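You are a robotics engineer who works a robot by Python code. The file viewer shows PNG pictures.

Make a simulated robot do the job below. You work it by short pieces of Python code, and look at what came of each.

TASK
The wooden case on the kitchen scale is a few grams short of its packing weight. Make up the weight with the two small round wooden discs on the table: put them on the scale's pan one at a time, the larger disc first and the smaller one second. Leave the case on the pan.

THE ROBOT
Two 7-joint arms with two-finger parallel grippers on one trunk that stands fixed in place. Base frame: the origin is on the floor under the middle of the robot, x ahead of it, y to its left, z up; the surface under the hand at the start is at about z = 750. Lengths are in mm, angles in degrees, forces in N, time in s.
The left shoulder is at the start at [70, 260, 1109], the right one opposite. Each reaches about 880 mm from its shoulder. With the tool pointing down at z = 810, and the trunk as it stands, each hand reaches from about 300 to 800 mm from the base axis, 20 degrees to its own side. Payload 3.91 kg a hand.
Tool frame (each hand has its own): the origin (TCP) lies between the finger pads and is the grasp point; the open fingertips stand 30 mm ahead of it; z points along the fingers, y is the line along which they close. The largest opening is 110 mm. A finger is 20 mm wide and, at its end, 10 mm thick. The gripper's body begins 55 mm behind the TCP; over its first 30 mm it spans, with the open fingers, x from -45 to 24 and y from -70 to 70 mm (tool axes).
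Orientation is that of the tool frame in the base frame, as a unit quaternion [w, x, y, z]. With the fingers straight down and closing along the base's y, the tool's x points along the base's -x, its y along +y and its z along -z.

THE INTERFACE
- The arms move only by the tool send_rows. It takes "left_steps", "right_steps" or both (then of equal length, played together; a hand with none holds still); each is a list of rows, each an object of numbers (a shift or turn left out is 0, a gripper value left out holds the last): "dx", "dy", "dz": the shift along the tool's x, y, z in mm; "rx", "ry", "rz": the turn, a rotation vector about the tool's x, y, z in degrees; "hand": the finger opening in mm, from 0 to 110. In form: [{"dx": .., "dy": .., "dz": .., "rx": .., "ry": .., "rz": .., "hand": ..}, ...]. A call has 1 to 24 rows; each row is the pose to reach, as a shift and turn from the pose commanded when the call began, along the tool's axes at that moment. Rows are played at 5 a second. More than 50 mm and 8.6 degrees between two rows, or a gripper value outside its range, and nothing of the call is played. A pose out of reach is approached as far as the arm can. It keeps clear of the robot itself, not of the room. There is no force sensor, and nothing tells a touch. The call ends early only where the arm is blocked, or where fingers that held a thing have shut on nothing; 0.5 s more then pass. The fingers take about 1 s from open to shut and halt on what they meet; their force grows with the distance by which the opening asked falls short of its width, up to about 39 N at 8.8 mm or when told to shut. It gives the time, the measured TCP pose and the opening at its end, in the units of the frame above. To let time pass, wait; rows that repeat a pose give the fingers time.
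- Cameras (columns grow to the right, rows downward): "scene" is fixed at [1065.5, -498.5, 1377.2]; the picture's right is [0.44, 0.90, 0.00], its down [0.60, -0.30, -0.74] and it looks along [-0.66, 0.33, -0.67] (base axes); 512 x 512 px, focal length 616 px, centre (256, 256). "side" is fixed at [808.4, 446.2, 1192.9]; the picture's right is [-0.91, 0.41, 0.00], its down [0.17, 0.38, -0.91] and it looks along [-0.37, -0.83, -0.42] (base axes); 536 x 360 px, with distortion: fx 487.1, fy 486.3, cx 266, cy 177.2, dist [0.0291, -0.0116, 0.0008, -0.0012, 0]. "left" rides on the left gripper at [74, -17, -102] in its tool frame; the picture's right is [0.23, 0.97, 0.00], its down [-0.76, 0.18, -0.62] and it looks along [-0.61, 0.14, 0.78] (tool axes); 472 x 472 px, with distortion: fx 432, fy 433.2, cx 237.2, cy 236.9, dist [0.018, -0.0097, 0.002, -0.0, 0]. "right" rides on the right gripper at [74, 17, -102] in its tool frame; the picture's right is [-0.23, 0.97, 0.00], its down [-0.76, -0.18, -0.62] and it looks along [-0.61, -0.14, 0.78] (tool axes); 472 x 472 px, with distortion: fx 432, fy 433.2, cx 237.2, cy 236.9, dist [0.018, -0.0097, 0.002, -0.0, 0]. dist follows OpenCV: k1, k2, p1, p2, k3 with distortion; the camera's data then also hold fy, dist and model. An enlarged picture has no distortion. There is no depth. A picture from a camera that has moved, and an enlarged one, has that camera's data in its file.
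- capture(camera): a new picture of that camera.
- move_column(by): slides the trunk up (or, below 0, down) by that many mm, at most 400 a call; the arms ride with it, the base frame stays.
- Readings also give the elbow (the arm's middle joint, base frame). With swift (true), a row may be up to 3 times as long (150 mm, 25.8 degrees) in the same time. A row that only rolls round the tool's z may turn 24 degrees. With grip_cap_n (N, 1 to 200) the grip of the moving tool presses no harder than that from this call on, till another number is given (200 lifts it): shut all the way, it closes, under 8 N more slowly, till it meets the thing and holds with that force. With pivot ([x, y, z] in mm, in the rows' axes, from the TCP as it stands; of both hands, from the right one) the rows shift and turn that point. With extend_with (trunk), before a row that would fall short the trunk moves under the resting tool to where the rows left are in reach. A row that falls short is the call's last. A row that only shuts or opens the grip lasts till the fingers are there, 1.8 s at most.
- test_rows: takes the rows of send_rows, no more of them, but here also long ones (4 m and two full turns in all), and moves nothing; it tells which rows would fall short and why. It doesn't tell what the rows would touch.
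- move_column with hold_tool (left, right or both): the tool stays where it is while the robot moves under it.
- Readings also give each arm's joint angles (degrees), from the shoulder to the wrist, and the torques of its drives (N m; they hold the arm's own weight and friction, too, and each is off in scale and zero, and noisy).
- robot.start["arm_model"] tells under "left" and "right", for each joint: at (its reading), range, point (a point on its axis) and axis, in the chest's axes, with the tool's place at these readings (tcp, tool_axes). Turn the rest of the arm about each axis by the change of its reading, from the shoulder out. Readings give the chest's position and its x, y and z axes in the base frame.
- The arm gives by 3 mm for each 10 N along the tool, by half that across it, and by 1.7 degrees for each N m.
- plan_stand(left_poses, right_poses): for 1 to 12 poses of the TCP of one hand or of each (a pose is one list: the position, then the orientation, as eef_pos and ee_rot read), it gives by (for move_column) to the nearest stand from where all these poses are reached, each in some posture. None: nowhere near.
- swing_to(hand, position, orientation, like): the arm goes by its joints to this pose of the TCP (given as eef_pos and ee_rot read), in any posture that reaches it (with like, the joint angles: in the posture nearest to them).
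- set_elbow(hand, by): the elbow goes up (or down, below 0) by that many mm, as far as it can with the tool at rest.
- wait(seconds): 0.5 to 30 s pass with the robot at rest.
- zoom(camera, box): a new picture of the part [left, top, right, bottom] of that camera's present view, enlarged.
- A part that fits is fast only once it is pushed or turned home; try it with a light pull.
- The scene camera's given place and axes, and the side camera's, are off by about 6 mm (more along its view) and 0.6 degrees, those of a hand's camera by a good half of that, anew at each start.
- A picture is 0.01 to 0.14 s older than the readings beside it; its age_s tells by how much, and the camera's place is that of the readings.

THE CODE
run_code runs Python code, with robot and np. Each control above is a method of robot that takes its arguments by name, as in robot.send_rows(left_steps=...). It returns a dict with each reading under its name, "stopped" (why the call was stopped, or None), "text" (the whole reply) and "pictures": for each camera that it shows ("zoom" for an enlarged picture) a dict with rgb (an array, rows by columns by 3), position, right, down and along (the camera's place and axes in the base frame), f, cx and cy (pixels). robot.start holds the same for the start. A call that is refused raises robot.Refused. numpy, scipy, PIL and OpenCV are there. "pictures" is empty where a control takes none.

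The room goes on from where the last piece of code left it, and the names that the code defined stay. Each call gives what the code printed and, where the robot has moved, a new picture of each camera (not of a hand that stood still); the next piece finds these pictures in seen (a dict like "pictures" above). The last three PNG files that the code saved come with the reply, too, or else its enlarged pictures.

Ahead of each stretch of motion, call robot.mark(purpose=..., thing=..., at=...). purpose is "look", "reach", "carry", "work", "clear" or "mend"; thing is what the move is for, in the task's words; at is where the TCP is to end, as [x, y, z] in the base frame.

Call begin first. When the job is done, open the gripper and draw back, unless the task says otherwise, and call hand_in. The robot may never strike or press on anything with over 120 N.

Request:
begin()

```text
The code runs in /workdir/runs/start0.
time: 0.0
left_eef_pos: [529.1, 7.7, 1019.2]
left_ee_rot: [0.0, 0.0, 1.0, 0.0]
left_finger_gap: 109.8
left_joint angles: [134.9, -7.3, -132.0, 87.2, -42.7, 46.5, -172.4]
left_joint torques: [18.25, 4.97, 4.73, -5.08, 0.05, 0.3, 0.09]
left_elbow: [347.7, 189.0, 1354.9]
right_eef_pos: [486.5, -428.3, 1018.4]
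right_ee_rot: [0.0, 0.0, 1.0, 0.0]
right_finger_gap: 110.2
right_joint angles: [138.7, -6.0, 130.9, 105.8, 44.4, 38.2, 172.5]
right_joint torques: [18.44, -2.49, -4.48, -3.29, 0.24, 0.2, 0.11]
right_elbow: [335.3, -245.5, 1379.0]
trunk travel left (down, up): [-619.0, 321.0]
chest position: [-0.6, -1.0, 1109.5]
chest axes: [[1.0, -0.0002, -0.0002], [0.0002, 1.0, 0.0001], [0.0002, -0.0001, 1.0]]
at 0 s; pictures: scene, right, left, side
```

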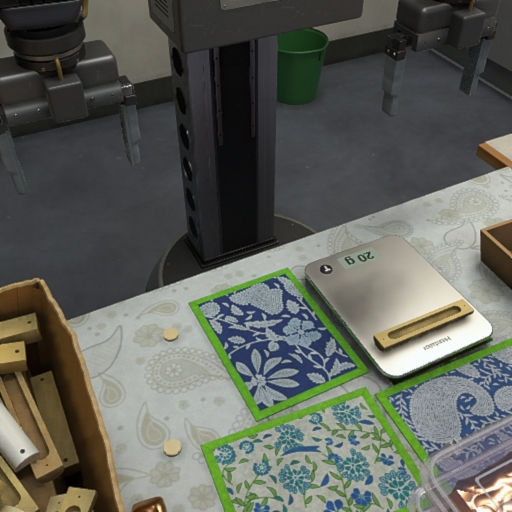

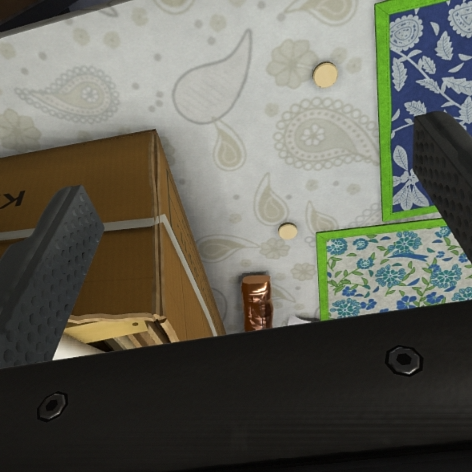

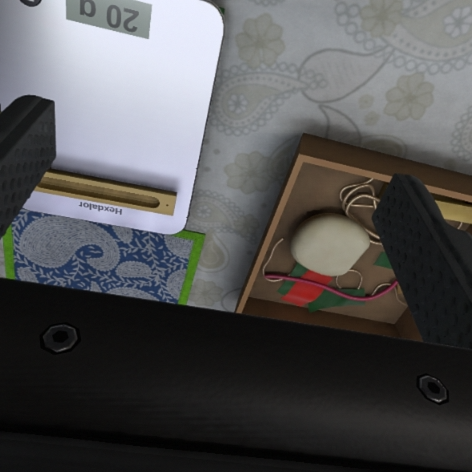

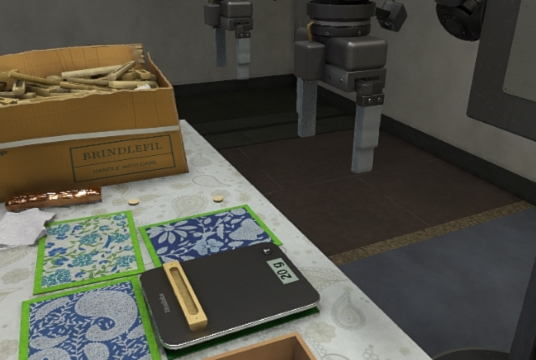

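```python
import numpy as np, cv2
from PIL import Image
S=robot.start
print(S.keys())
P=S['pictures']
for k,v in P.items():
    print(k,{a:(b if a!='rgb' else b.shape) for a,b in v.items()})
z1=robot.zoom(camera='scene',box=[128,292,213,377])
z2=robot.zoom(camera='scene',box=[130,405,215,490])
z3=robot.zoom(camera='right',box=[240,40,400,260])
print(z1['text'])
for z in (z1,z2,z3): print({a:(b if a!='rgb' else b.shape) for a,b in z['pictures']['zoom'].items()})
```

```text
dict_keys(['stopped', 'text', 'time', 'left_eef_pos', 'left_ee_rot', 'left_finger_gap', 'left_joint angles', 'left_joint torques', 'left_elbow', 'right_eef_pos', 'right_ee_rot', 'right_finger_gap', 'right_joint angles', 'right_joint torques', 'right_elbow', 'trunk travel left (down, up)', 'chest position', 'chest axes', 'pictures', 'arm_model'])
scene {'position': array([1065.5, -498.5, 1377.2]), 'right': array([0.4408, 0.8976, 0.    ]), 'down': array([ 0.6032, -0.2962, -0.7406]), 'along': array([-0.6648,  0.3264, -0.672 ]), 'f': 615.8, 'cx': 256.0, 'cy': 256.0, 'age_s': 0.017, 'rgb': (512, 512, 3)}
right {'position': array([ 412.7, -411.2, 1119.4]), 'right': array([2.280e-01, 9.737e-01, 5.000e-04]), 'down': array([ 0.7617, -0.1787,  0.6227]), 'along': array([ 0.6064, -0.1416, -0.7825]), 'f': 432.0, 'cx': 237.2, 'cy': 236.9, 'fy': 433.2, 'dist': array([ 0.018 , -0.0097,  0.002 , -0.    ,  0.    ]), 'model': 'radial', 'age_s': 0.014, 'rgb': (472, 472, 3)}
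left {'position': array([ 452.7,   -9.7, 1120.7]), 'right': array([-0.2266,  0.974 ,  0.0019]), 'down': array([0.7628, 0.1763, 0.6222]), 'along': array([ 0.6057,  0.1424, -0.7829]), 'f': 432.0, 'cx': 237.2, 'cy': 236.9, 'fy': 433.2, 'dist': array([ 0.018 , -0.0097,  0.002 , -0.    ,  0.    ]), 'model': 'radial', 'age_s': 0.044, 'rgb': (472, 472, 3)}
side {'position': array([ 808.4,  446.2, 1192.9]), 'right': array([-0.9114,  0.4115,  0.    ]), 'down': array([ 0.1709,  0.3786, -0.9096]), 'along': array([-0.3743, -0.8291, -0.4154]), 'f': 487.1, 'cx': 266.0, 'cy': 177.2, 'fy': 486.3, 'dist': array([ 0.0291, -0.0116,  0.0008, -0.0012,  0.    ]), 'model': 'radial', 'age_s': 0.031, 'rgb': (360, 536, 3)}
6.02 times; it has an f, cx and cy of its own
{'position': array([1065.5, -498.5, 1377.2]), 'right': array([0.4408, 0.8976, 0.    ]), 'down': array([ 0.6032, -0.2962, -0.7406]), 'along': array([-0.6648,  0.3264, -0.672 ]), 'f': 3709.1, 'cx': 771.0, 'cy': -216.8, 'age_s': 0.017, 'rgb': (512, 512, 3)}
{'position': array([1065.5, -498.5, 1377.2]), 'right': array([0.4408, 0.8976, 0.    ]), 'down': array([ 0.6032, -0.2962, -0.7406]), 'along': array([-0.6648,  0.3264, -0.672 ]), 'f': 3709.1, 'cx': 759.0, 'cy': -897.5, 'age_s': 0.017, 'rgb': (512, 512, 3)}
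{'position': array([ 412.7, -411.2, 1119.4]), 'right': array([2.280e-01, 9.737e-01, 5.000e-04]), 'down': array([ 0.7617, -0.1787,  0.6227]), 'along': array([ 0.6064, -0.1416, -0.7825]), 'f': 929.8, 'cx': 58.1, 'cy': 422.4, 'age_s': 0.014, 'rgb': (472, 472, 3)}
at 0 s; pictures: 002_zoom.png, 003_zoom.png, 004_zoom.png
```

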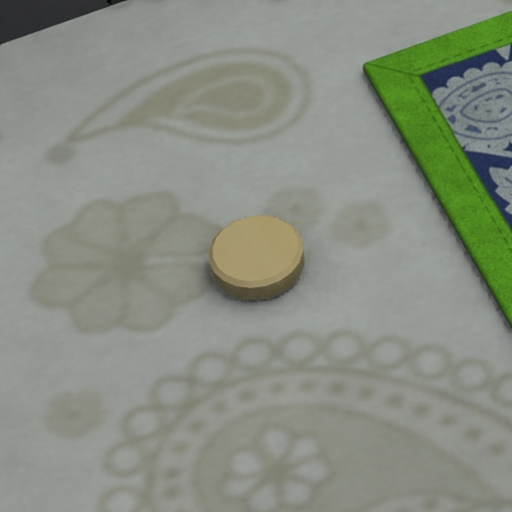

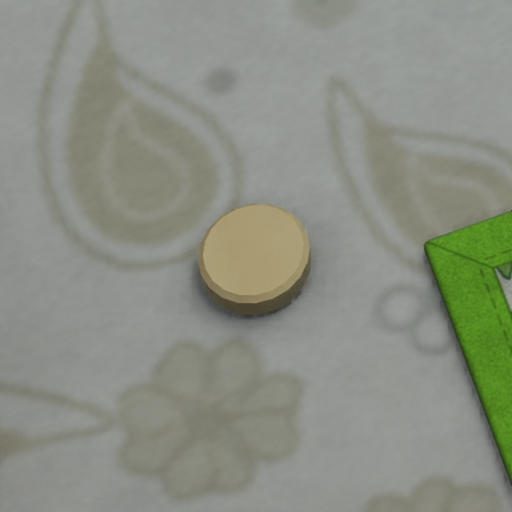

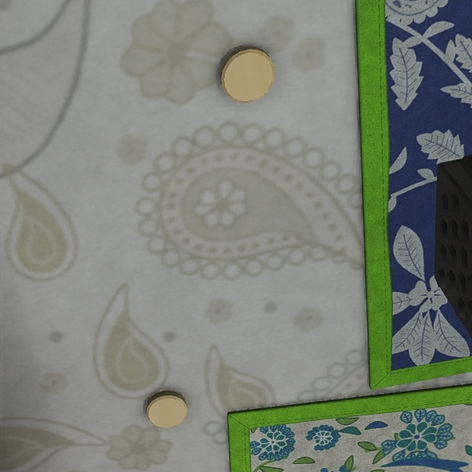

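```python
zA_s=z1['pictures']['zoom']; zB_s=z2['pictures']['zoom']
zA_r=robot.zoom(camera='right',box=[286,35,366,115])['pictures']['zoom']
zB_r=robot.zoom(camera='right',box=[248,191,328,271])['pictures']['zoom']
zS=robot.zoom(camera='side',box=[118,160,238,240])['pictures']['zoom']
print(zS['rgb'].shape)
```

```text
(357, 536, 3)
at 0 s; pictures: 005_zoom.png, 006_zoom.png, 007_zoom.png
```

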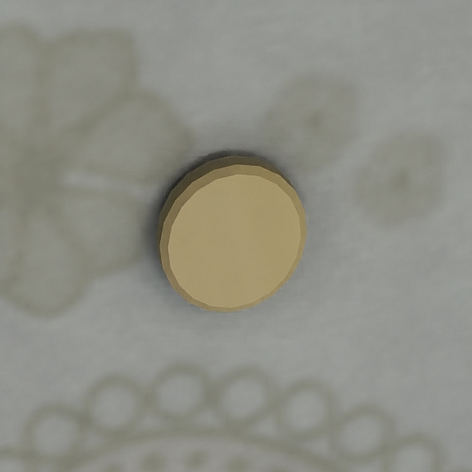

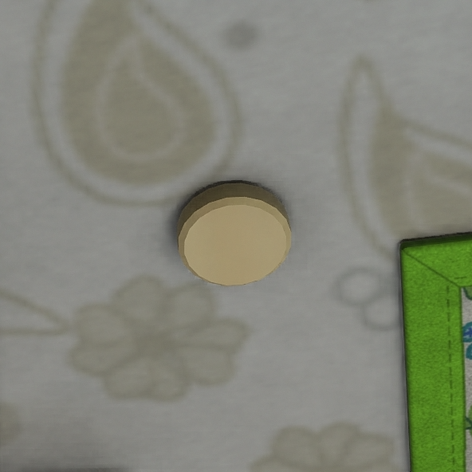

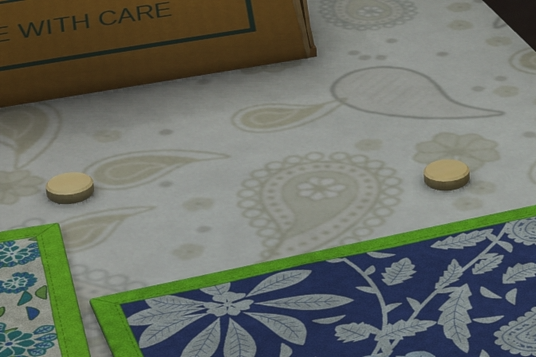

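```python
def ray(p,u,v):
    if 'dist' in p:
        K=np.array([[p['f'],0,p['cx']],[0,p['fy'],p['cy']],[0,0,1]])
        x,y=cv2.undistortPoints(np.array([[[u,v]]],float),K,np.array(p['dist']))[0,0]
    else:
        x=(u-p['cx'])/p['f']; y=(v-p['cy'])/p.get('fy',p['f'])
    d=p['along']+x*p['right']+y*p['down']
    return np.array(p['position'],float),d/np.linalg.norm(d)
def tri(obs):
    A=np.zeros((3,3));b=np.zeros(3);R=[]
    for p,u,v in obs:
        o,d=ray(p,u,v);M=np.eye(3)-np.outer(d,d);A+=M;b+=M@o;R.append((o,M))
    X=np.linalg.solve(A,b)
    return X,[round(float(np.linalg.norm(M@(X-o))),1) for o,M in R]
def onz(p,u,v,z):
    o,d=ray(p,u,v);return o+d*(z-o[2])/d[2]
def proj(p,X):
    d=np.array(X,float)-p['position'];c=np.array([d@p['right'],d@p['down'],d@p['along']])
    if 'dist' in p:
        K=np.array([[p['f'],0,p['cx']],[0,p['fy'],p['cy']],[0,0,1]])
        return cv2.projectPoints(c[None],np.zeros(3),np.zeros(3),K,np.array(p['dist']))[0][0,0]
    return np.array([p['cx']+p['f']*c[0]/c[2],p['cy']+p['f']*c[1]/c[2]])
np.set_printoptions(precision=2,suppress=True)
def topface(p,seed,tol=14):
    im=cv2.GaussianBlur(p['rgb'],(3,3),0).astype(int)
    c=np.median(im[seed[1]-4:seed[1]+5,seed[0]-4:seed[0]+5].reshape(-1,3),0)
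    m=(np.abs(im-c).max(2)<tol).astype(np.uint8)
    m=cv2.morphologyEx(m,cv2.MORPH_OPEN,np.ones((3,3),np.uint8))
    n,l=cv2.connectedComponents(m);m=(l==l[seed[1],seed[0]]).astype(np.uint8)
    cs,_=cv2.findContours(m,cv2.RETR_EXTERNAL,cv2.CHAIN_APPROX_NONE)
    c=max(cs,key=len);return cv2.fitEllipse(c),c[:,0]
T={}
vis=[]
for n,p,s in [('As',zA_s,(256,247)),('Bs',zB_s,(254,250)),('Ar',zA_r,(235,241)),('Br',zB_r,(235,244)),('Ad',zS,(446,169)),('Bd',zS,(69,183))]:
    e,c=topface(p,s);T[n]=(p,e,c);print(n,e)
    im=p['rgb'].copy()
    for q in c: im[q[1],q[0]]=(255,0,0)
    if n[1]!='d': vis.append(cv2.resize(im[s[1]-100:s[1]+100,s[0]-100:s[0]+100],None,fx=2.5,fy=2.5,interpolation=cv2.INTER_CUBIC))
Image.fromarray(np.vstack([np.hstack(vis[:2]),np.hstack(vis[2:])])).save('v.png')
for d in 'AB':
    for cs in ('sr','sd','rd','srd'):
        print(d,cs,tri([(T[d+k][0],*T[d+k][1][0]) for k in cs]))
    for k in 'srd':
        p,e,c=T[d+k]
        W=np.array([onz(p,u,v,757) for u,v in c])
        print('  ',k,cv2.fitEllipse(W[:,:2].astype(np.float32)))
```

```text
As ((257.25750732421875, 248.66404724121094), (65.26383209228516, 88.17725372314453), 86.50883483886719)
Bs ((254.4125213623047, 249.6543731689453), (87.16570281982422, 103.9859848022461), 72.2823715209961)
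Ar ((234.47653198242188, 241.12503051757812), (123.96793365478516, 139.4436798095703), 42.53901290893555)
Br ((236.3115234375, 244.30953979492188), (78.45121002197266, 104.82521057128906), 81.30974578857422)
Ad ((445.5766296386719, 169.5043182373047), (20.475330352783203, 40.73807907104492), 86.45519256591797)
Bd ((68.55973815917969, 182.82435607910156), (19.7071590423584, 42.36982727050781), 81.37283325195312)
A sr (array([ 543.1 , -366.77,  762.53]), [0.8, 0.8])
A sd (array([ 543.74, -365.83,  761.54]), [1.2, 1.2])
A rd (array([ 544.04, -367.26,  759.95]), [0.1, 0.1])
A srd (array([ 543.54, -366.56,  761.2 ]), [1.4, 0.8, 1.2])
   s ((538.2896118164062, -364.768310546875), (18.31231117248535, 19.632369995117188), 122.19441986083984)
   r ((545.1686401367188, -366.8934020996094), (18.186391830444336, 18.39052391052246), 113.66890716552734)
   d ((542.2708740234375, -372.9656066894531), (17.869958877563477, 20.002241134643555), 157.88929748535156)
B sr (array([ 697.17, -422.04,  760.63]), [0.6, 0.6])
B sd (array([ 697.15, -421.38,  760.49]), [0.0, 0.0])
B rd (array([ 697.21, -422.59,  760.08]), [0.3, 0.3])
B srd (array([ 697.14, -421.98,  760.39]), [0.6, 0.7, 0.2])
   s ((694.9676513671875, -420.9008483886719), (18.30006980895996, 18.933547973632812), 158.0775146484375)
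   r ((700.0535278320312, -422.8135070800781), (18.036029815673828, 18.74786949157715), 179.71615600585938)
   d ((696.2350463867188, -428.45343017578125), (17.74848175048828, 19.440053939819336), 162.01918029785156)
at 0 s; pictures: v.png
```

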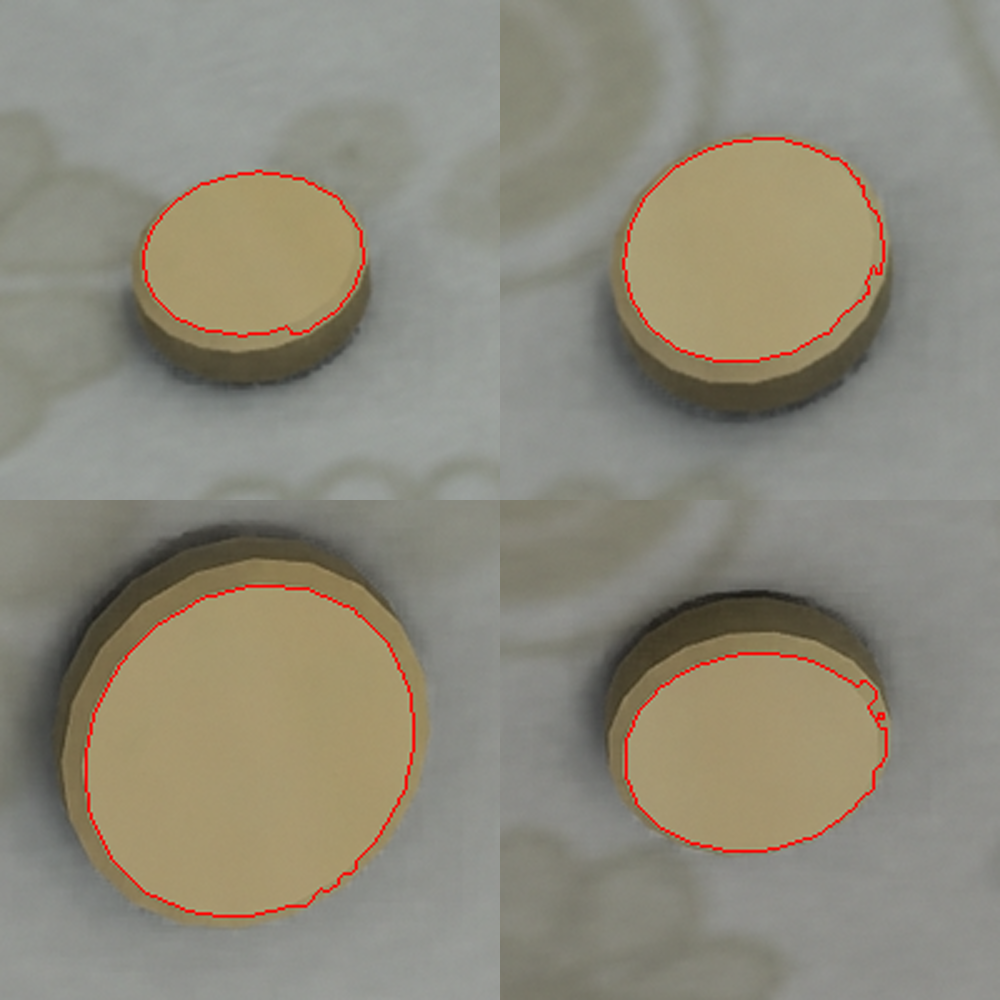

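```python
zc=robot.zoom(camera='scene',box=[290,200,512,422])['pictures']['zoom']
zd=robot.zoom(camera='side',box=[110,210,335,360])['pictures']['zoom']
ze=robot.zoom(camera='side',box=[0,100,300,300])['pictures']['zoom']
```

```text
at 0 s; pictures: 008_zoom.png, 009_zoom.png, 010_zoom.png
```

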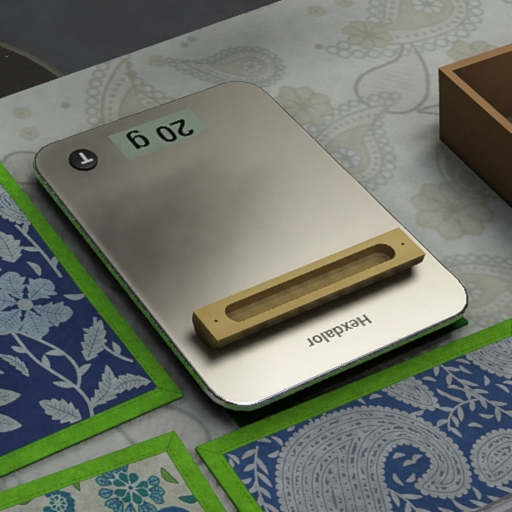

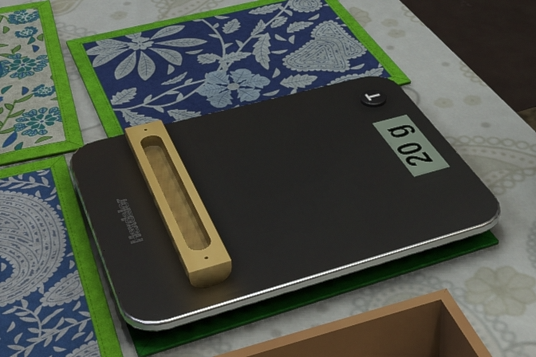

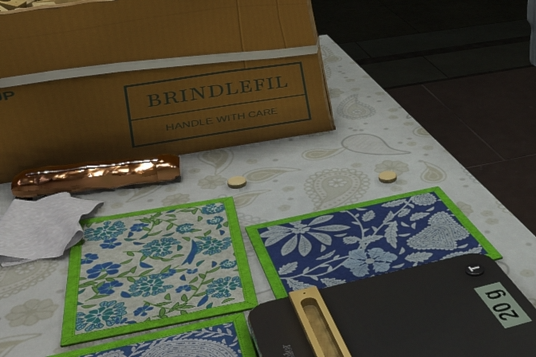

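```python
from scipy.optimize import least_squares
from scipy.ndimage import map_coordinates, gaussian_filter
from scipy.spatial import ConvexHull
zA_d=robot.zoom(camera='side',box=[173,169,263,229])['pictures']['zoom']
zB_d=robot.zoom(camera='side',box=[89,172,179,232])['pictures']['zoom']
C={'A':np.array([543.5,-366.6,760.8]),'B':np.array([697.1,-422.0,760.4])}
V={'A':[zA_s,zA_r,zA_d],'B':[zB_s,zB_r,zB_d]}
tiles=[]
for d in 'AB':
    row=[]
    for p in V[d]:
        # virtual camera looking straight at disc, same scale: 16 px/mm
        o=p['position'];X=C[d]-[0,0,3];w=X-o;D=np.linalg.norm(w);w/=D
        r=np.cross(w,[0,0,1]);r/=np.linalg.norm(r);dn=np.cross(w,r)
        g=(np.arange(448)-223.5)/16
        Q=X+g[None,:,None]*r+g[:,None,None]*dn-o
        zc_=Q@p['along'];u=p['cx']+p['f']*(Q@p['right'])/zc_;v=p['cy']+p['f']*(Q@p['down'])/zc_
        row.append(cv2.remap(p['rgb'],u.astype(np.float32),v.astype(np.float32),cv2.INTER_CUBIC))
        print(d,D,np.degrees(np.arcsin(-w[2])))
    tiles.append(row)
Image.fromarray(np.vstack([np.hstack(r) for r in tiles])).save('v.png')
for i,d in enumerate('AB'):
    for t in tiles[i]:
        f=gaussian_filter(t.astype(float),(1,1,0))
        ch=(f[...,0]-f[...,2])/(f[...,0]+f[...,2]+1)
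        m=(ch>0.13).astype(np.uint8);n,l=cv2.connectedComponents(m);m=(l==l[224,224])
        ys,xs=np.nonzero(m);print(d,(np.ptp(xs)+1)/16,(np.ptp(ys)+1)/16,m.sum()/256)
```

```text
A 820.6935908120644 49.001562669784484
A 387.1076852763325 69.08435081438543
A 959.2329539793762 26.974351158336773
B 725.0674796182767 58.73952243485577
B 460.48235579661474 51.82551301045666
B 977.6600533927937 26.45222023657316
A 20.3125 17.9375 293.81640625
A 20.25 20.25 323.4921875
A 19.875 13.5 221.56640625
B 20.25 19.375 313.0390625
B 20.3125 18.625 299.5234375
B 19.8125 13.1875 215.62890625
at 0 s; pictures: v.png
```

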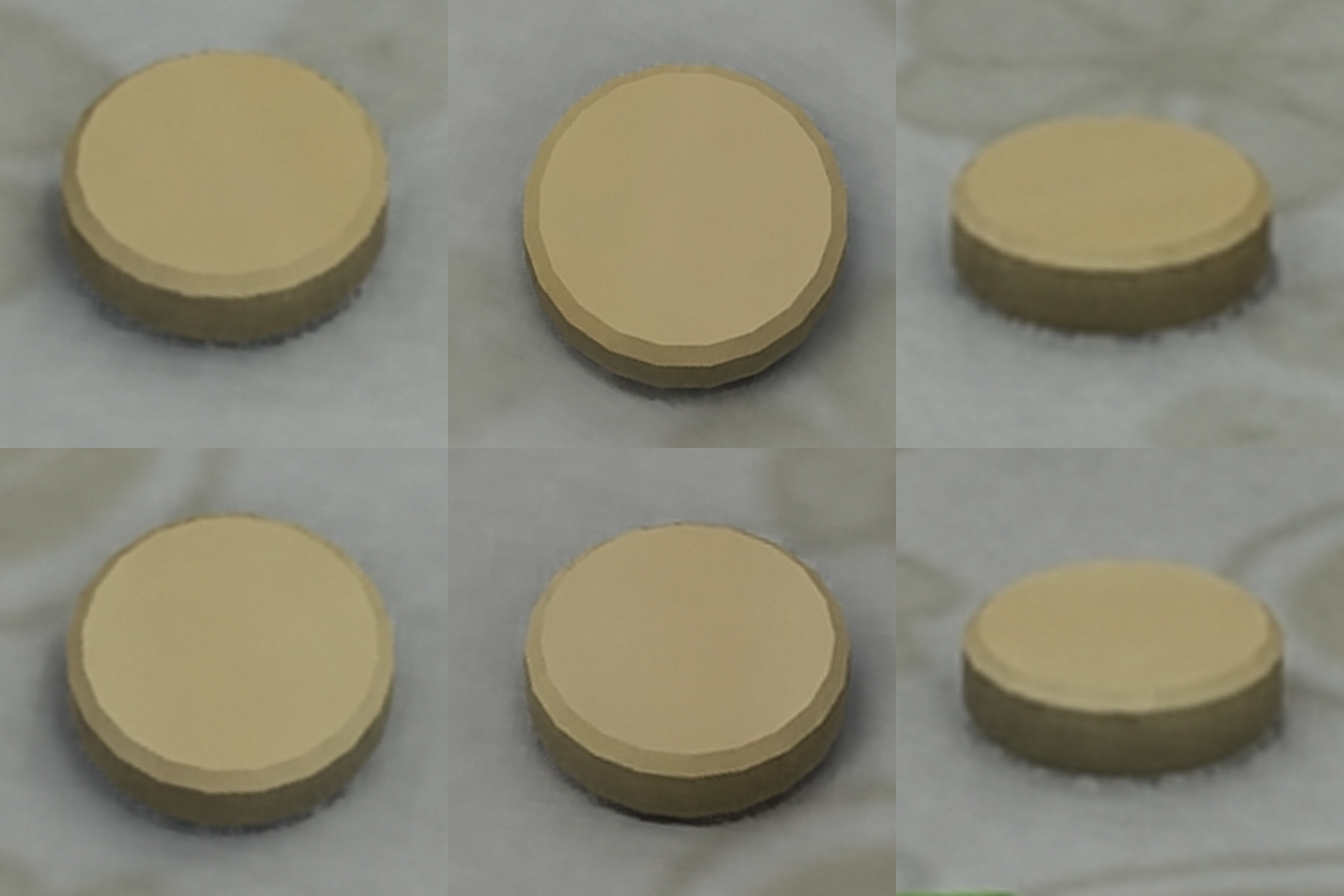

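```python
def ortho(p,z=755,x0=380,x1=1100,y0=-750,y1=450,s=0.8):
    xs=np.arange(x1,x0,-1/s);ys=np.arange(y1,y0,-1/s)
    Q=np.stack(np.broadcast_arrays(xs[:,None],ys[None,:],z),-1)-p['position']
    zc_=Q@p['along'];u=p['cx']+p['f']*(Q@p['right'])/zc_;v=p['cy']+p['f']*(Q@p['down'])/zc_
    u[zc_<1]=-9
    return cv2.remap(p['rgb'],u.astype(np.float32),v.astype(np.float32),cv2.INTER_LINEAR)
o=[ortho(P[k]) for k in ('scene','side','left','right')]
Image.fromarray(np.vstack([np.hstack(o[:2]),np.hstack(o[2:])])).save('o.png')
def big(cam,n=3):
    H,W=P[cam]['rgb'].shape[:2];rows=[]
    for i in range(n):
        r=[]
        for j in range(n):
            z=robot.zoom(camera=cam,box=[j*W/n,i*H/n,(j+1)*W/n,(i+1)*H/n])['pictures']['zoom']['rgb']
            r.append(cv2.resize(z,(W,H)))
        rows.append(np.hstack(r))
    return np.vstack(rows)
Image.fromarray(big('scene')).save('bs.png')
Image.fromarray(big('side')).save('bd.png')
```

```text
at 0 s; pictures: o.png, bs.png, bd.png
```

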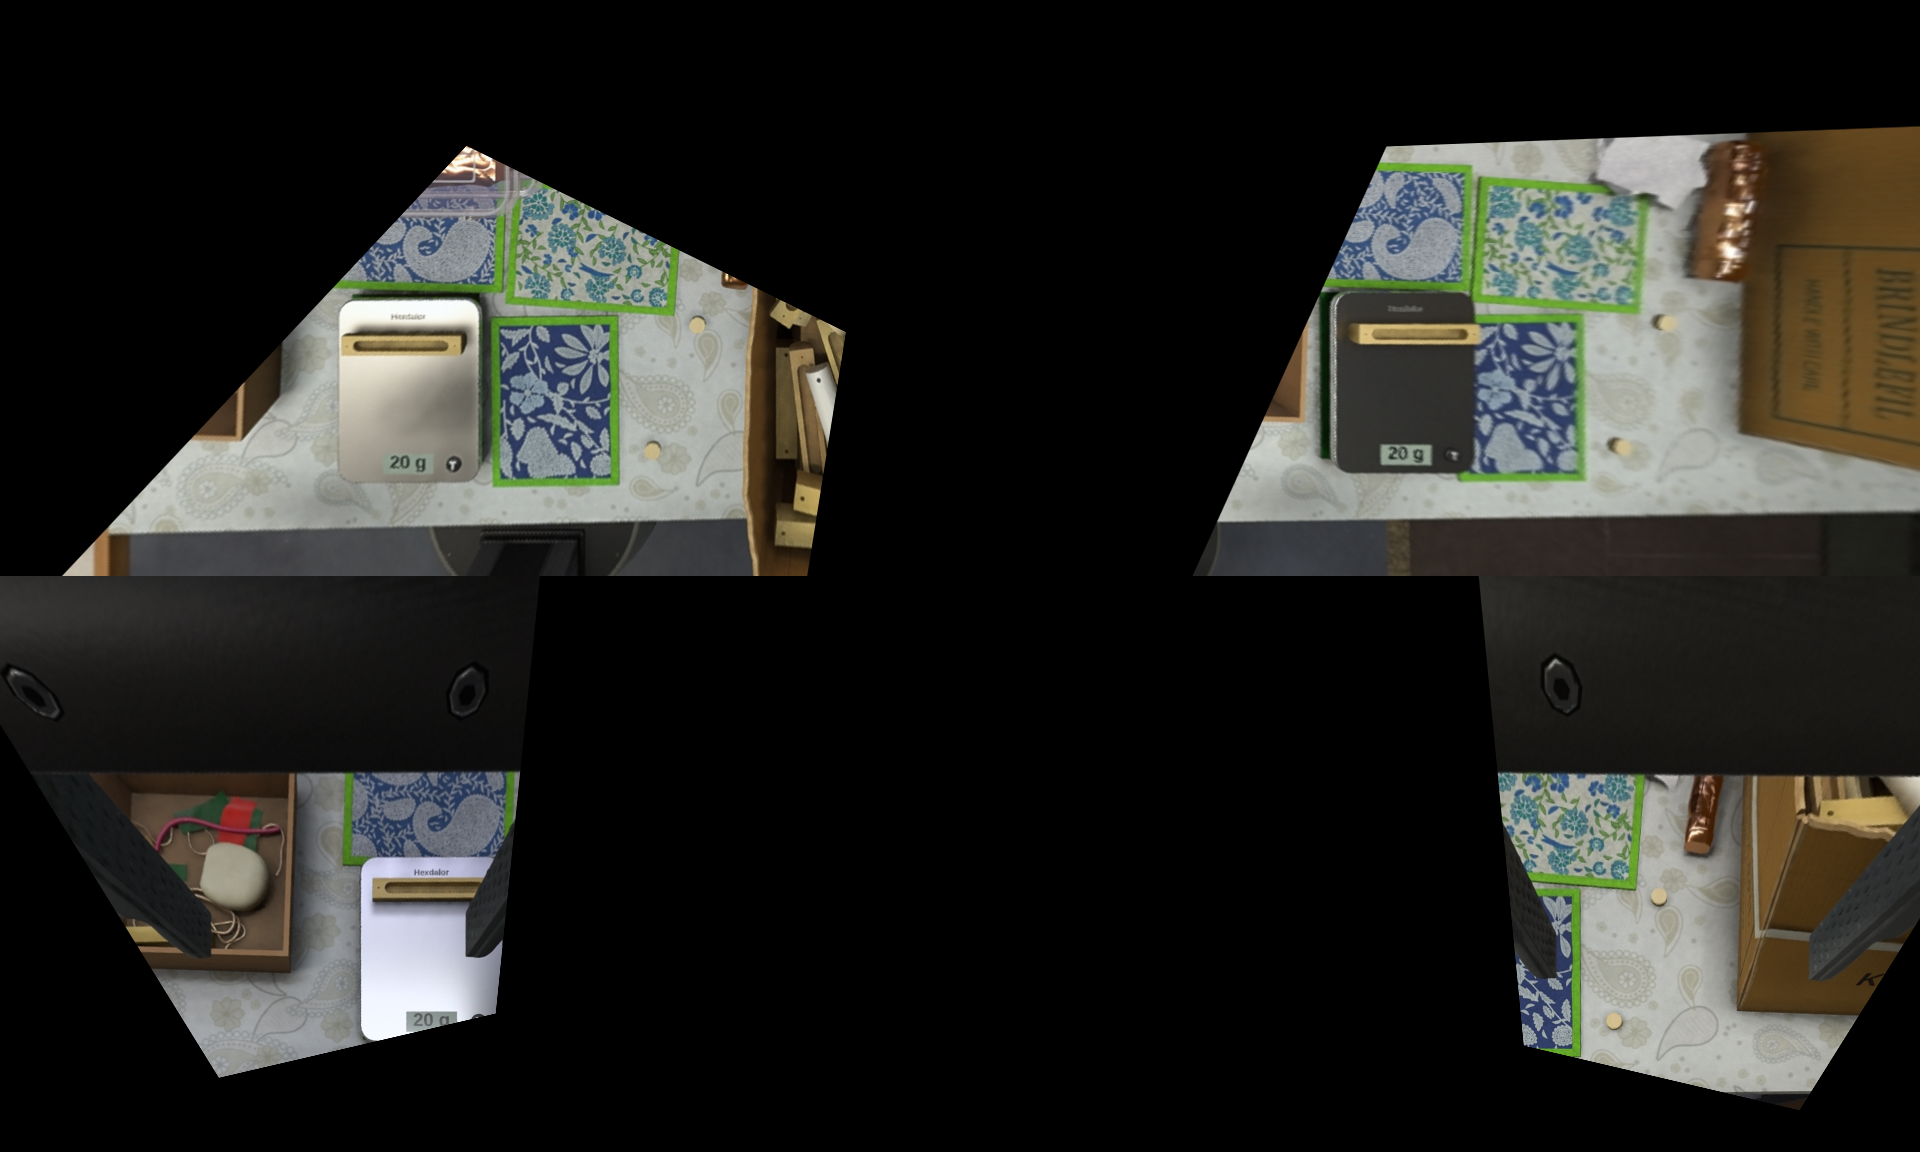

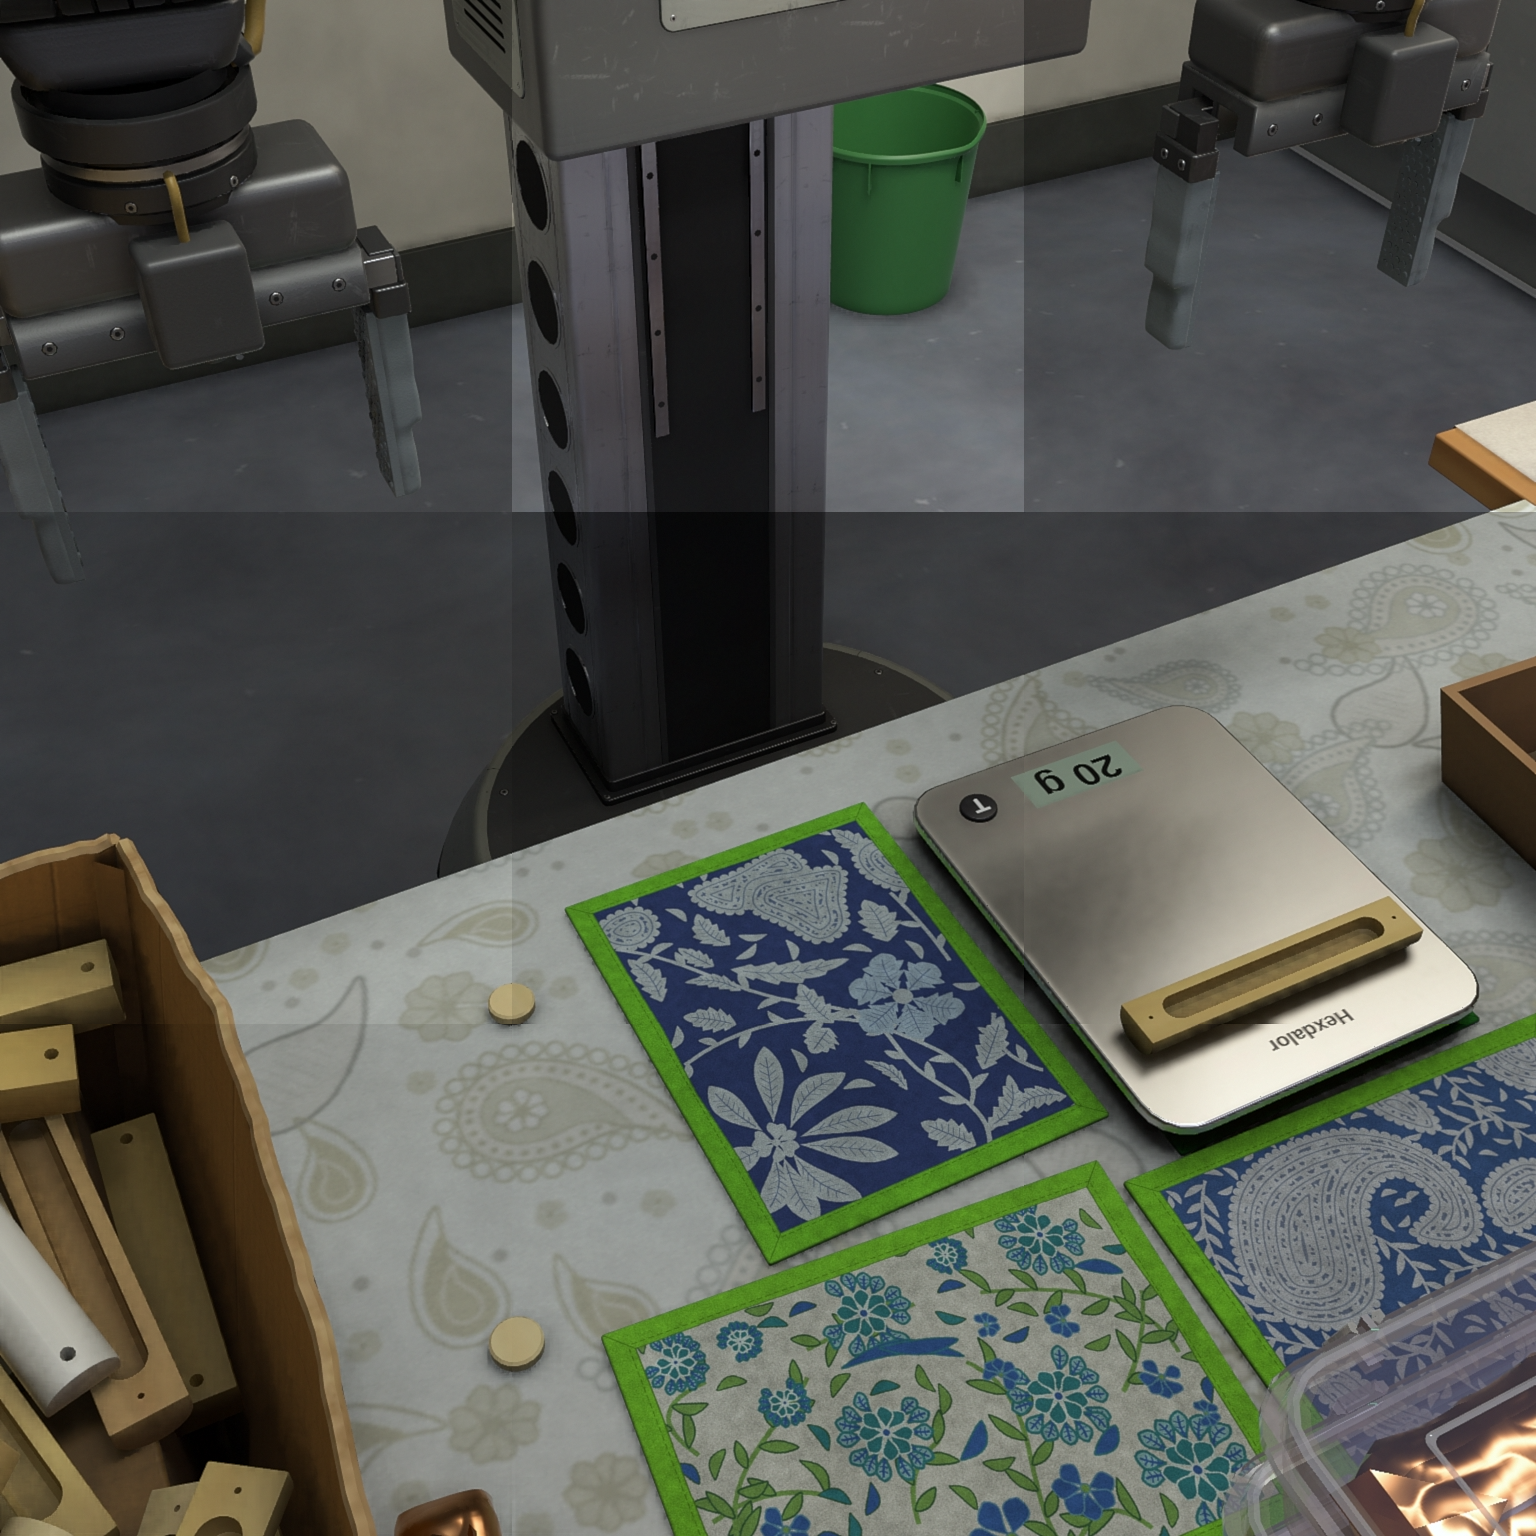

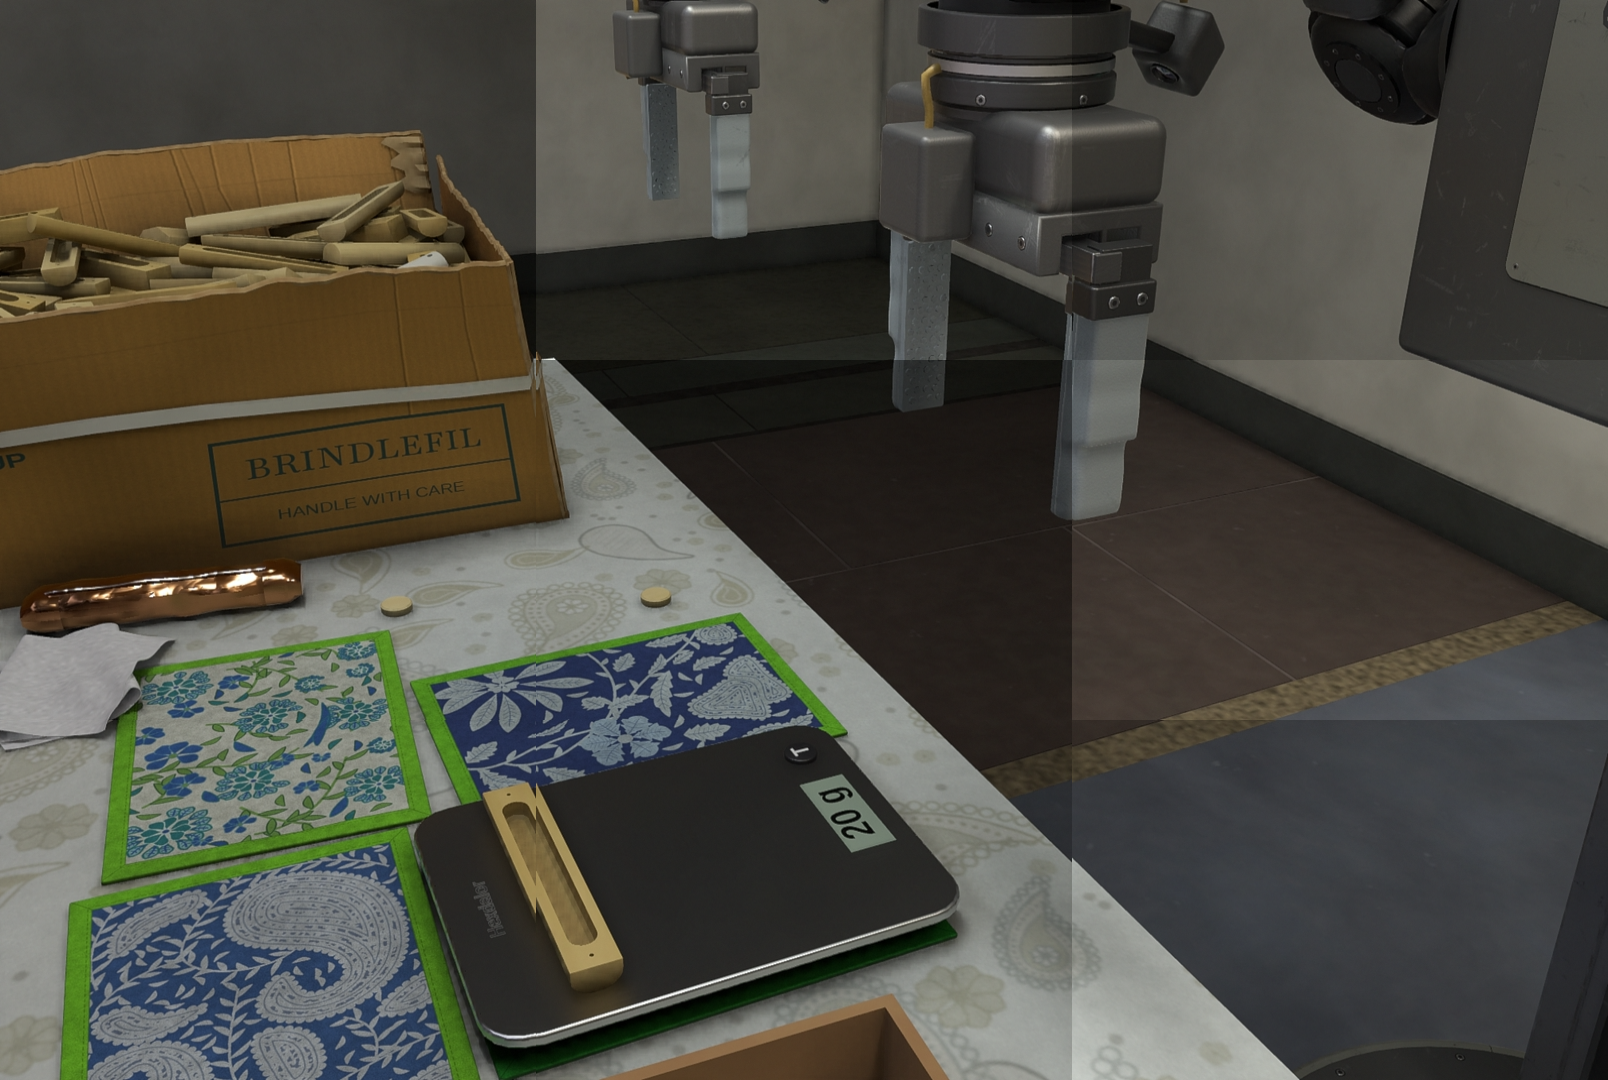

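```python
def avgzoom(cam,box,n=6):
    L=[robot.zoom(camera=cam,box=box)['pictures']['zoom'] for _ in range(n)]
    p=dict(L[0]);p['f32']=np.mean([l['rgb'].astype(np.float32) for l in L],0);p['rgb']=p['f32'].round().astype(np.uint8)
    p['sd']=float(np.std([l['rgb'].astype(float) for l in L],0).mean())
    return p
Z={}
for d in 'AB':
    for cam in ('scene','right','side'):
        u,v=proj(P[cam],C[d]-[0,0,3]);H,W=P[cam]['rgb'].shape[:2]
        w,h=W/12,H/12
        Z[d,cam]=avgzoom(cam,[u-w,v-h,u+w,v+h]);print(d,cam,Z[d,cam]['f'],Z[d,cam]['sd'],Z[d,cam]['position'])
def orthop(p,c,z,half=40,s=6):
    g=(np.arange(int(2*half*s))-half*s+.5)/s
    Q=np.stack(np.broadcast_arrays(c[0]-g[:,None],c[1]-g[None,:],z),-1)-p['position']
    zc_=Q@p['along'];u=p['cx']+p['f']*(Q@p['right'])/zc_;v=p['cy']+p['f']*(Q@p['down'])/zc_
    return cv2.remap(p['rgb'],u.astype(np.float32),v.astype(np.float32),cv2.INTER_CUBIC)
Image.fromarray(np.vstack([np.hstack([orthop(Z[d,c],C[d],C[d][2],13,20) for c in ('scene','right','side')]) for d in 'AB'])).save('v.png')
```

```text
A scene 3691.7 0.663158270114362 [1065.5 -498.5 1377.2]
A right 2597.5 6.346504683783703 [ 412.7 -411.2 1119.4]
A side 2896.6 0.663596926384582 [ 808.4  446.2 1192.9]
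B scene 3691.7 0.662986517704688 [1065.5 -498.5 1377.2]
B right 2592.3 3.584580630818535 [ 412.7 -411.2 1119.4]
B side 2900.6 0.6637719191780502 [ 808.4  446.2 1192.9]
at 0 s; pictures: v.png
```

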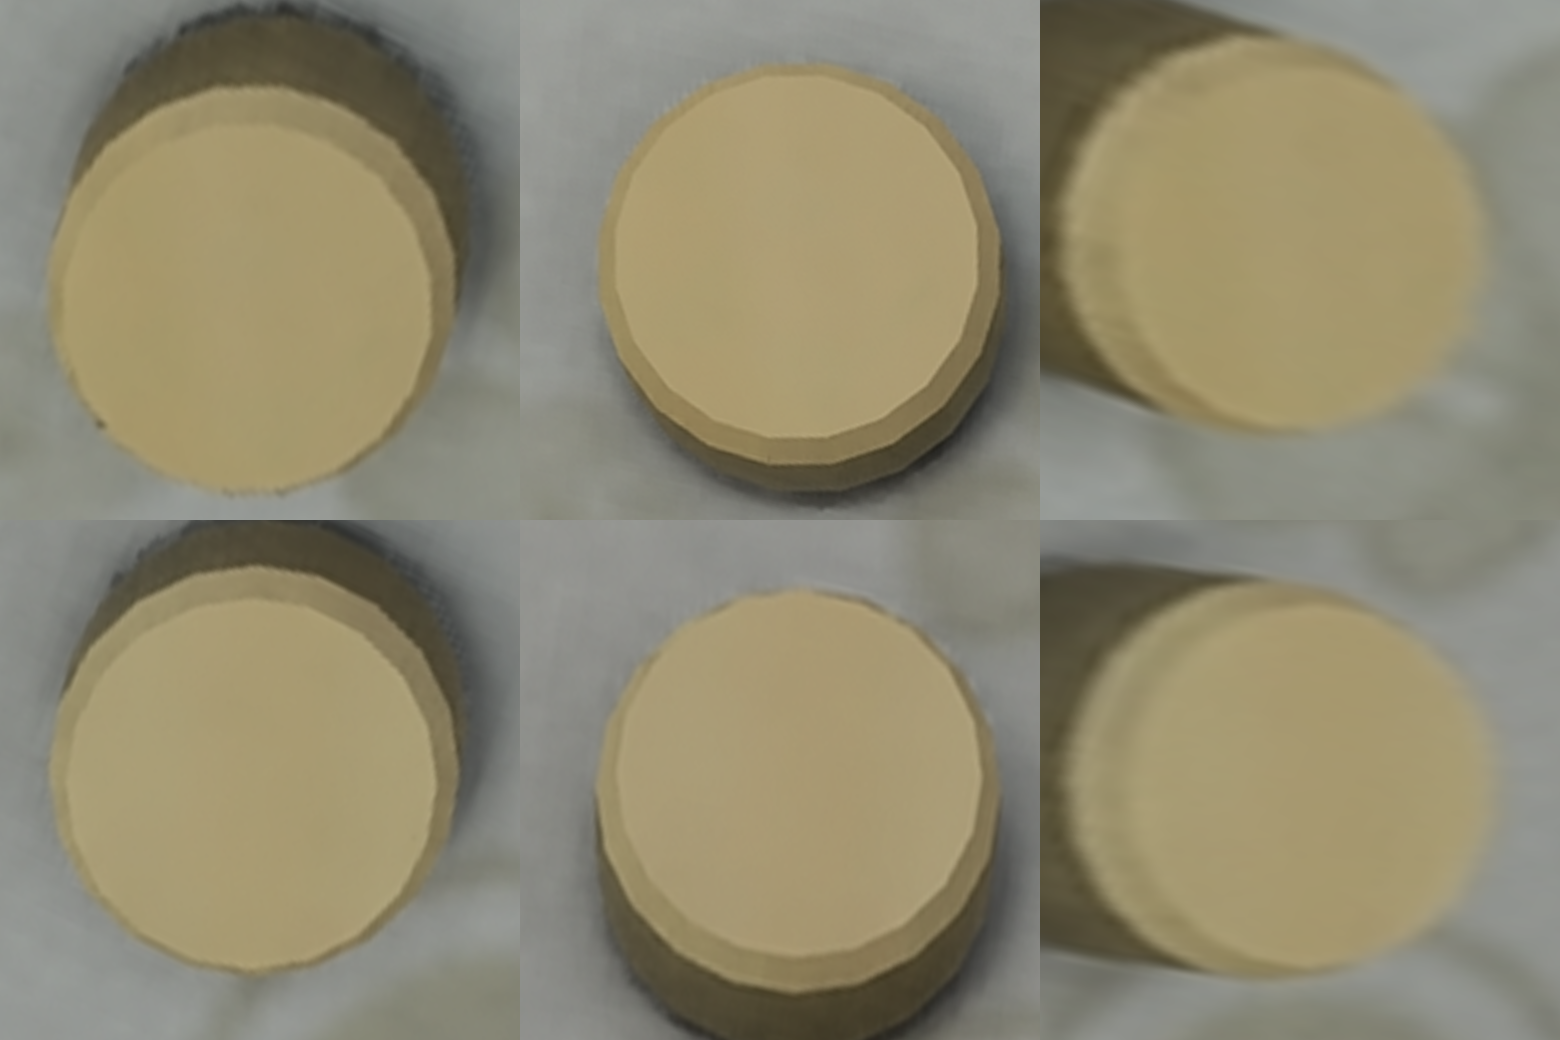

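```python
from scipy.spatial.transform import Rotation as Rot
# planar correspondences by patch matching
cams=('scene','right','side')
pts=[(543,-345),(555,-395),(600,-380),(620,-350),(500,-365),(545,-445),(660,-440),(670,-405),(715,-430),(720,-385),(700,-320),(520,-320),(610,-310),(560,-300),(760,-370),(770,-300),(660,-300),(625,-450)]
obs=[]
for q in pts:
    X=np.array([*q,755.5]);O={};Zs={}
    for cam in cams:
        u,v=proj(P[cam],X);H,W=P[cam]['rgb'].shape[:2];w,h=(W/8,H/8) if cam=='right' else (W/12,H/12)
        u=np.clip(u,w,W-w);v=np.clip(v,h,H-h)
        p=robot.zoom(camera=cam,box=[u-w,v-h,u+w,v+h])['pictures']['zoom'];Zs[cam]=p
        im=orthop(p,X,X[2],26,6).astype(np.float32)
        g=im[...,2];O[cam]=gaussian_filter(g,2)-gaussian_filter(g,14)
    t=O['right'][66:-66,66:-66];rec={'right':X.copy()};ok=True;sc=[]
    for cam in ('scene','side'):
        r=cv2.matchTemplate(O[cam],t,cv2.TM_CCOEFF_NORMED);i,j=np.unravel_index(r.argmax(),r.shape);sc.append(r.max())
        if not(0<i<r.shape[0]-1 and 0<j<r.shape[1]-1) or r.max()<0.75: ok=False;continue
        di=.5*(r[i-1,j]-r[i+1,j])/(r[i-1,j]-2*r[i,j]+r[i+1,j]);dj=.5*(r[i,j-1]-r[i,j+1])/(r[i,j-1]-2*r[i,j]+r[i,j+1])
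        rec[cam]=X+[-(i+di-66)/6,-(j+dj-66)/6,0]
    print(q,np.array(sc),{k:(v-X)[:2] for k,v in rec.items() if k!='right'})
    if ok: obs.append(rec)
Image.fromarray(np.zeros((8,8,3),np.uint8)).save('n.png')
```

```text
(543, -345) [0.62 0.65] {}
(555, -395) [0.98 0.86] {'scene': array([-1.21,  1.15]), 'side': array([1.12, 1.9 ])}
(600, -380) [0.98 0.99] {'scene': array([-0.66,  1.41]), 'side': array([0.83, 2.08])}
(620, -350) [0.99 0.99] {'scene': array([-0.68,  2.04]), 'side': array([0.5 , 2.32])}
(500, -365) [0.25 0.26] {}
(545, -445) [0.99 0.99] {'scene': array([-0.74,  0.27]), 'side': array([1.29, 1.76])}
(660, -440) [0.99 0.99] {'scene': array([0.51, 0.88]), 'side': array([0.82, 2.27])}
(670, -405) [0.97 0.99] {'scene': array([0.4 , 1.47]), 'side': array([0.61, 2.46])}
(715, -430) [0.36 0.28] {}
(720, -385) [0.62 0.52] {}
(700, -320) [0.84 0.72] {'scene': array([-1.06,  2.71])}
(520, -320) [0.98 0.62] {'scene': array([-6.18,  2.1 ])}
(610, -310) [0.96 0.76] {'scene': array([-5.26,  2.52]), 'side': array([-2.61, -3.06])}
(560, -300) [0.98 0.97] {'scene': array([-5.84,  2.51]), 'side': array([-2.11, -3.72])}
(760, -370) [0.98 0.99] {'scene': array([-2.89,  2.49]), 'side': array([-3.17, -3.08])}
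(770, -300) [0.98 0.98] {'scene': array([-3.35,  3.32]), 'side': array([-3.74, -2.92])}
(660, -300) [0.75 0.73] {}
(625, -450) [0.98 0.98] {'scene': array([0.3 , 0.71]), 'side': array([1.1 , 1.81])}
at 0 s; pictures: n.png
```

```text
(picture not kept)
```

```python
def adj(p,x):
    q=dict(p);R=Rot.from_rotvec(np.radians(x[3:])).as_matrix()
    q['position']=p['position']+x[:3]
    for k in ('right','down','along'): q[k]=R@p[k]
    return q
def nproj(p,X):
    d=X-p['position'];return np.array([d@p['right'],d@p['down']])/(d@p['along'])
M=[{c:nproj(P[c],r[c]) for c in cams} for r in obs]
cloth=[(r['side']-r['right'])[1]>0 for r in obs]
sig={'scene':(5,.4),'right':(2.5,.25),'side':(5,.4)}
def res(x):
    out=[];cs={}
    for i,c in enumerate(cams):
        y=x[6*i:6*i+6];cs[c]=adj(P[c],y);out+=list(y[:3]/sig[c][0])+list(y[3:]/sig[c][1])
    X=x[19:].reshape(-1,3)
    for Xi,m,cl in zip(X,M,cloth):
        for c in cams: out+=list((nproj(cs[c],Xi)-m[c])*np.linalg.norm(Xi-cs[c]['position'])/0.07)
        if cl: out.append((Xi[2]-x[18])/0.03)
    return np.array(out)
x0=np.r_[np.zeros(18),755,np.array([r['right'] for r in obs]).ravel()]
sol=least_squares(res,x0);cov=np.linalg.inv(sol.jac.T@sol.jac)
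print(sol.cost,sol.x[:18].reshape(3,6),sol.x[18],cov[18,18]**.5)
ADJ={c:sol.x[6*i:6*i+6] for i,c in enumerate(cams)}
def projN(p,X):
    Q=X-p['position'];z=Q@p['along'];return np.stack([p['cx']+p['f']*(Q@p['right'])/z,p['cy']+p['f']*(Q@p['down'])/z],-1)
def ring(c,r,z,ph,th):
    a=(th-ph)%(np.pi/10)-np.pi/20;rr=r*np.cos(np.pi/20)/np.cos(a)
    return np.stack([c[0]+rr*np.cos(th),c[1]+rr*np.sin(th),np.full_like(th,z)],-1)
from scipy.optimize import minimize
zt=sol.x[18]+5
out=[]
for d in 'AB':
    row=[]
    for cam in cams:
        p=adj(Z[d,cam],ADJ[cam]);im=gaussian_filter(p['f32'],(.6,.6,0))
        e,_=topface(Z[d,cam],tuple(proj(Z[d,cam],C[d]).astype(int)));c0=onz(p,*e[0],zt)
        az=np.arctan2(*(p['position']-c0)[1::-1])
        def rings(x):
            return [(x[2],zt,az+np.linspace(-np.pi,np.pi,240)),(x[3],zt-x[4],az+np.linspace(-2,2,160)),(x[3],zt-x[5],az+np.linspace(-1.1,1.1,80))]
        def samp(U): return np.stack([map_coordinates(im[...,k],[U[:,1],U[:,0]],order=1) for k in range(3)],-1)
        def cost(x,w):
            s=0
            for r,z,th in rings(x):
                U=projN(p,ring(x,r,z,x[6],th));t=np.gradient(U,axis=0);n=t[:,::-1]*[1,-1];n/=np.linalg.norm(n,axis=1)[:,None]
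                g=samp(U+w*n)-samp(U-w*n)
                s+=np.sqrt((g**2).sum(1)+2*(g[:,0]-g[:,2])**2).sum()
            return -s
        best=None
        for ph in np.radians([0,4.5,9,13.5]):
            x=np.array([c0[0],c0[1],9.1,10.1,.9,5,ph])
            for w in (1.5,.7):
                r=minimize(cost,x,args=(w,),method='Nelder-Mead',options=dict(initial_simplex=np.vstack([x,x+np.diag([.1,.1,.1,.1,.1,.2,.03])]),xatol=1e-3,fatol=.05));x=r.x
            if best is None or r.fun<best.fun: best=r
        x=best.x;print(d,cam,'c',x[:2],'Dtop %.3f D %.3f ch %.3f H %.3f ph %.1f'%(2*x[2],2*x[3],x[4],x[5],np.degrees(x[6])%18))
```

```text
18.251569497385276 [[-3.4   2.42 -6.17 -0.38 -0.01 -0.03]
 [-0.34 -0.84 -0.08 -0.14 -0.07  0.18]
 [ 4.75  0.95  6.5   0.29  0.1  -0.17]] 754.4737244851655 2.9056116279111057
A scene c [ 542.8  -368.49] Dtop 18.426 D 20.327 ch 1.167 H 6.204 ph 9.2
A right c [ 544.07 -368.58] Dtop 18.383 D 20.395 ch 1.048 H 5.057 ph 9.7
A side c [ 543.68 -368.86] Dtop 20.559 D 20.196 ch 0.151 H 4.759 ph 8.7
B scene c [ 697.16 -423.68] Dtop 18.378 D 20.328 ch 1.165 H 5.054 ph 17.4
B right c [ 698.48 -423.8 ] Dtop 18.403 D 20.353 ch 1.100 H 5.123 ph 17.4
B side c [ 697.61 -423.69] Dtop 20.487 D 20.211 ch 0.120 H 4.808 ph 17.9
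at 0 s; pictures: none, as the robot has not moved
```

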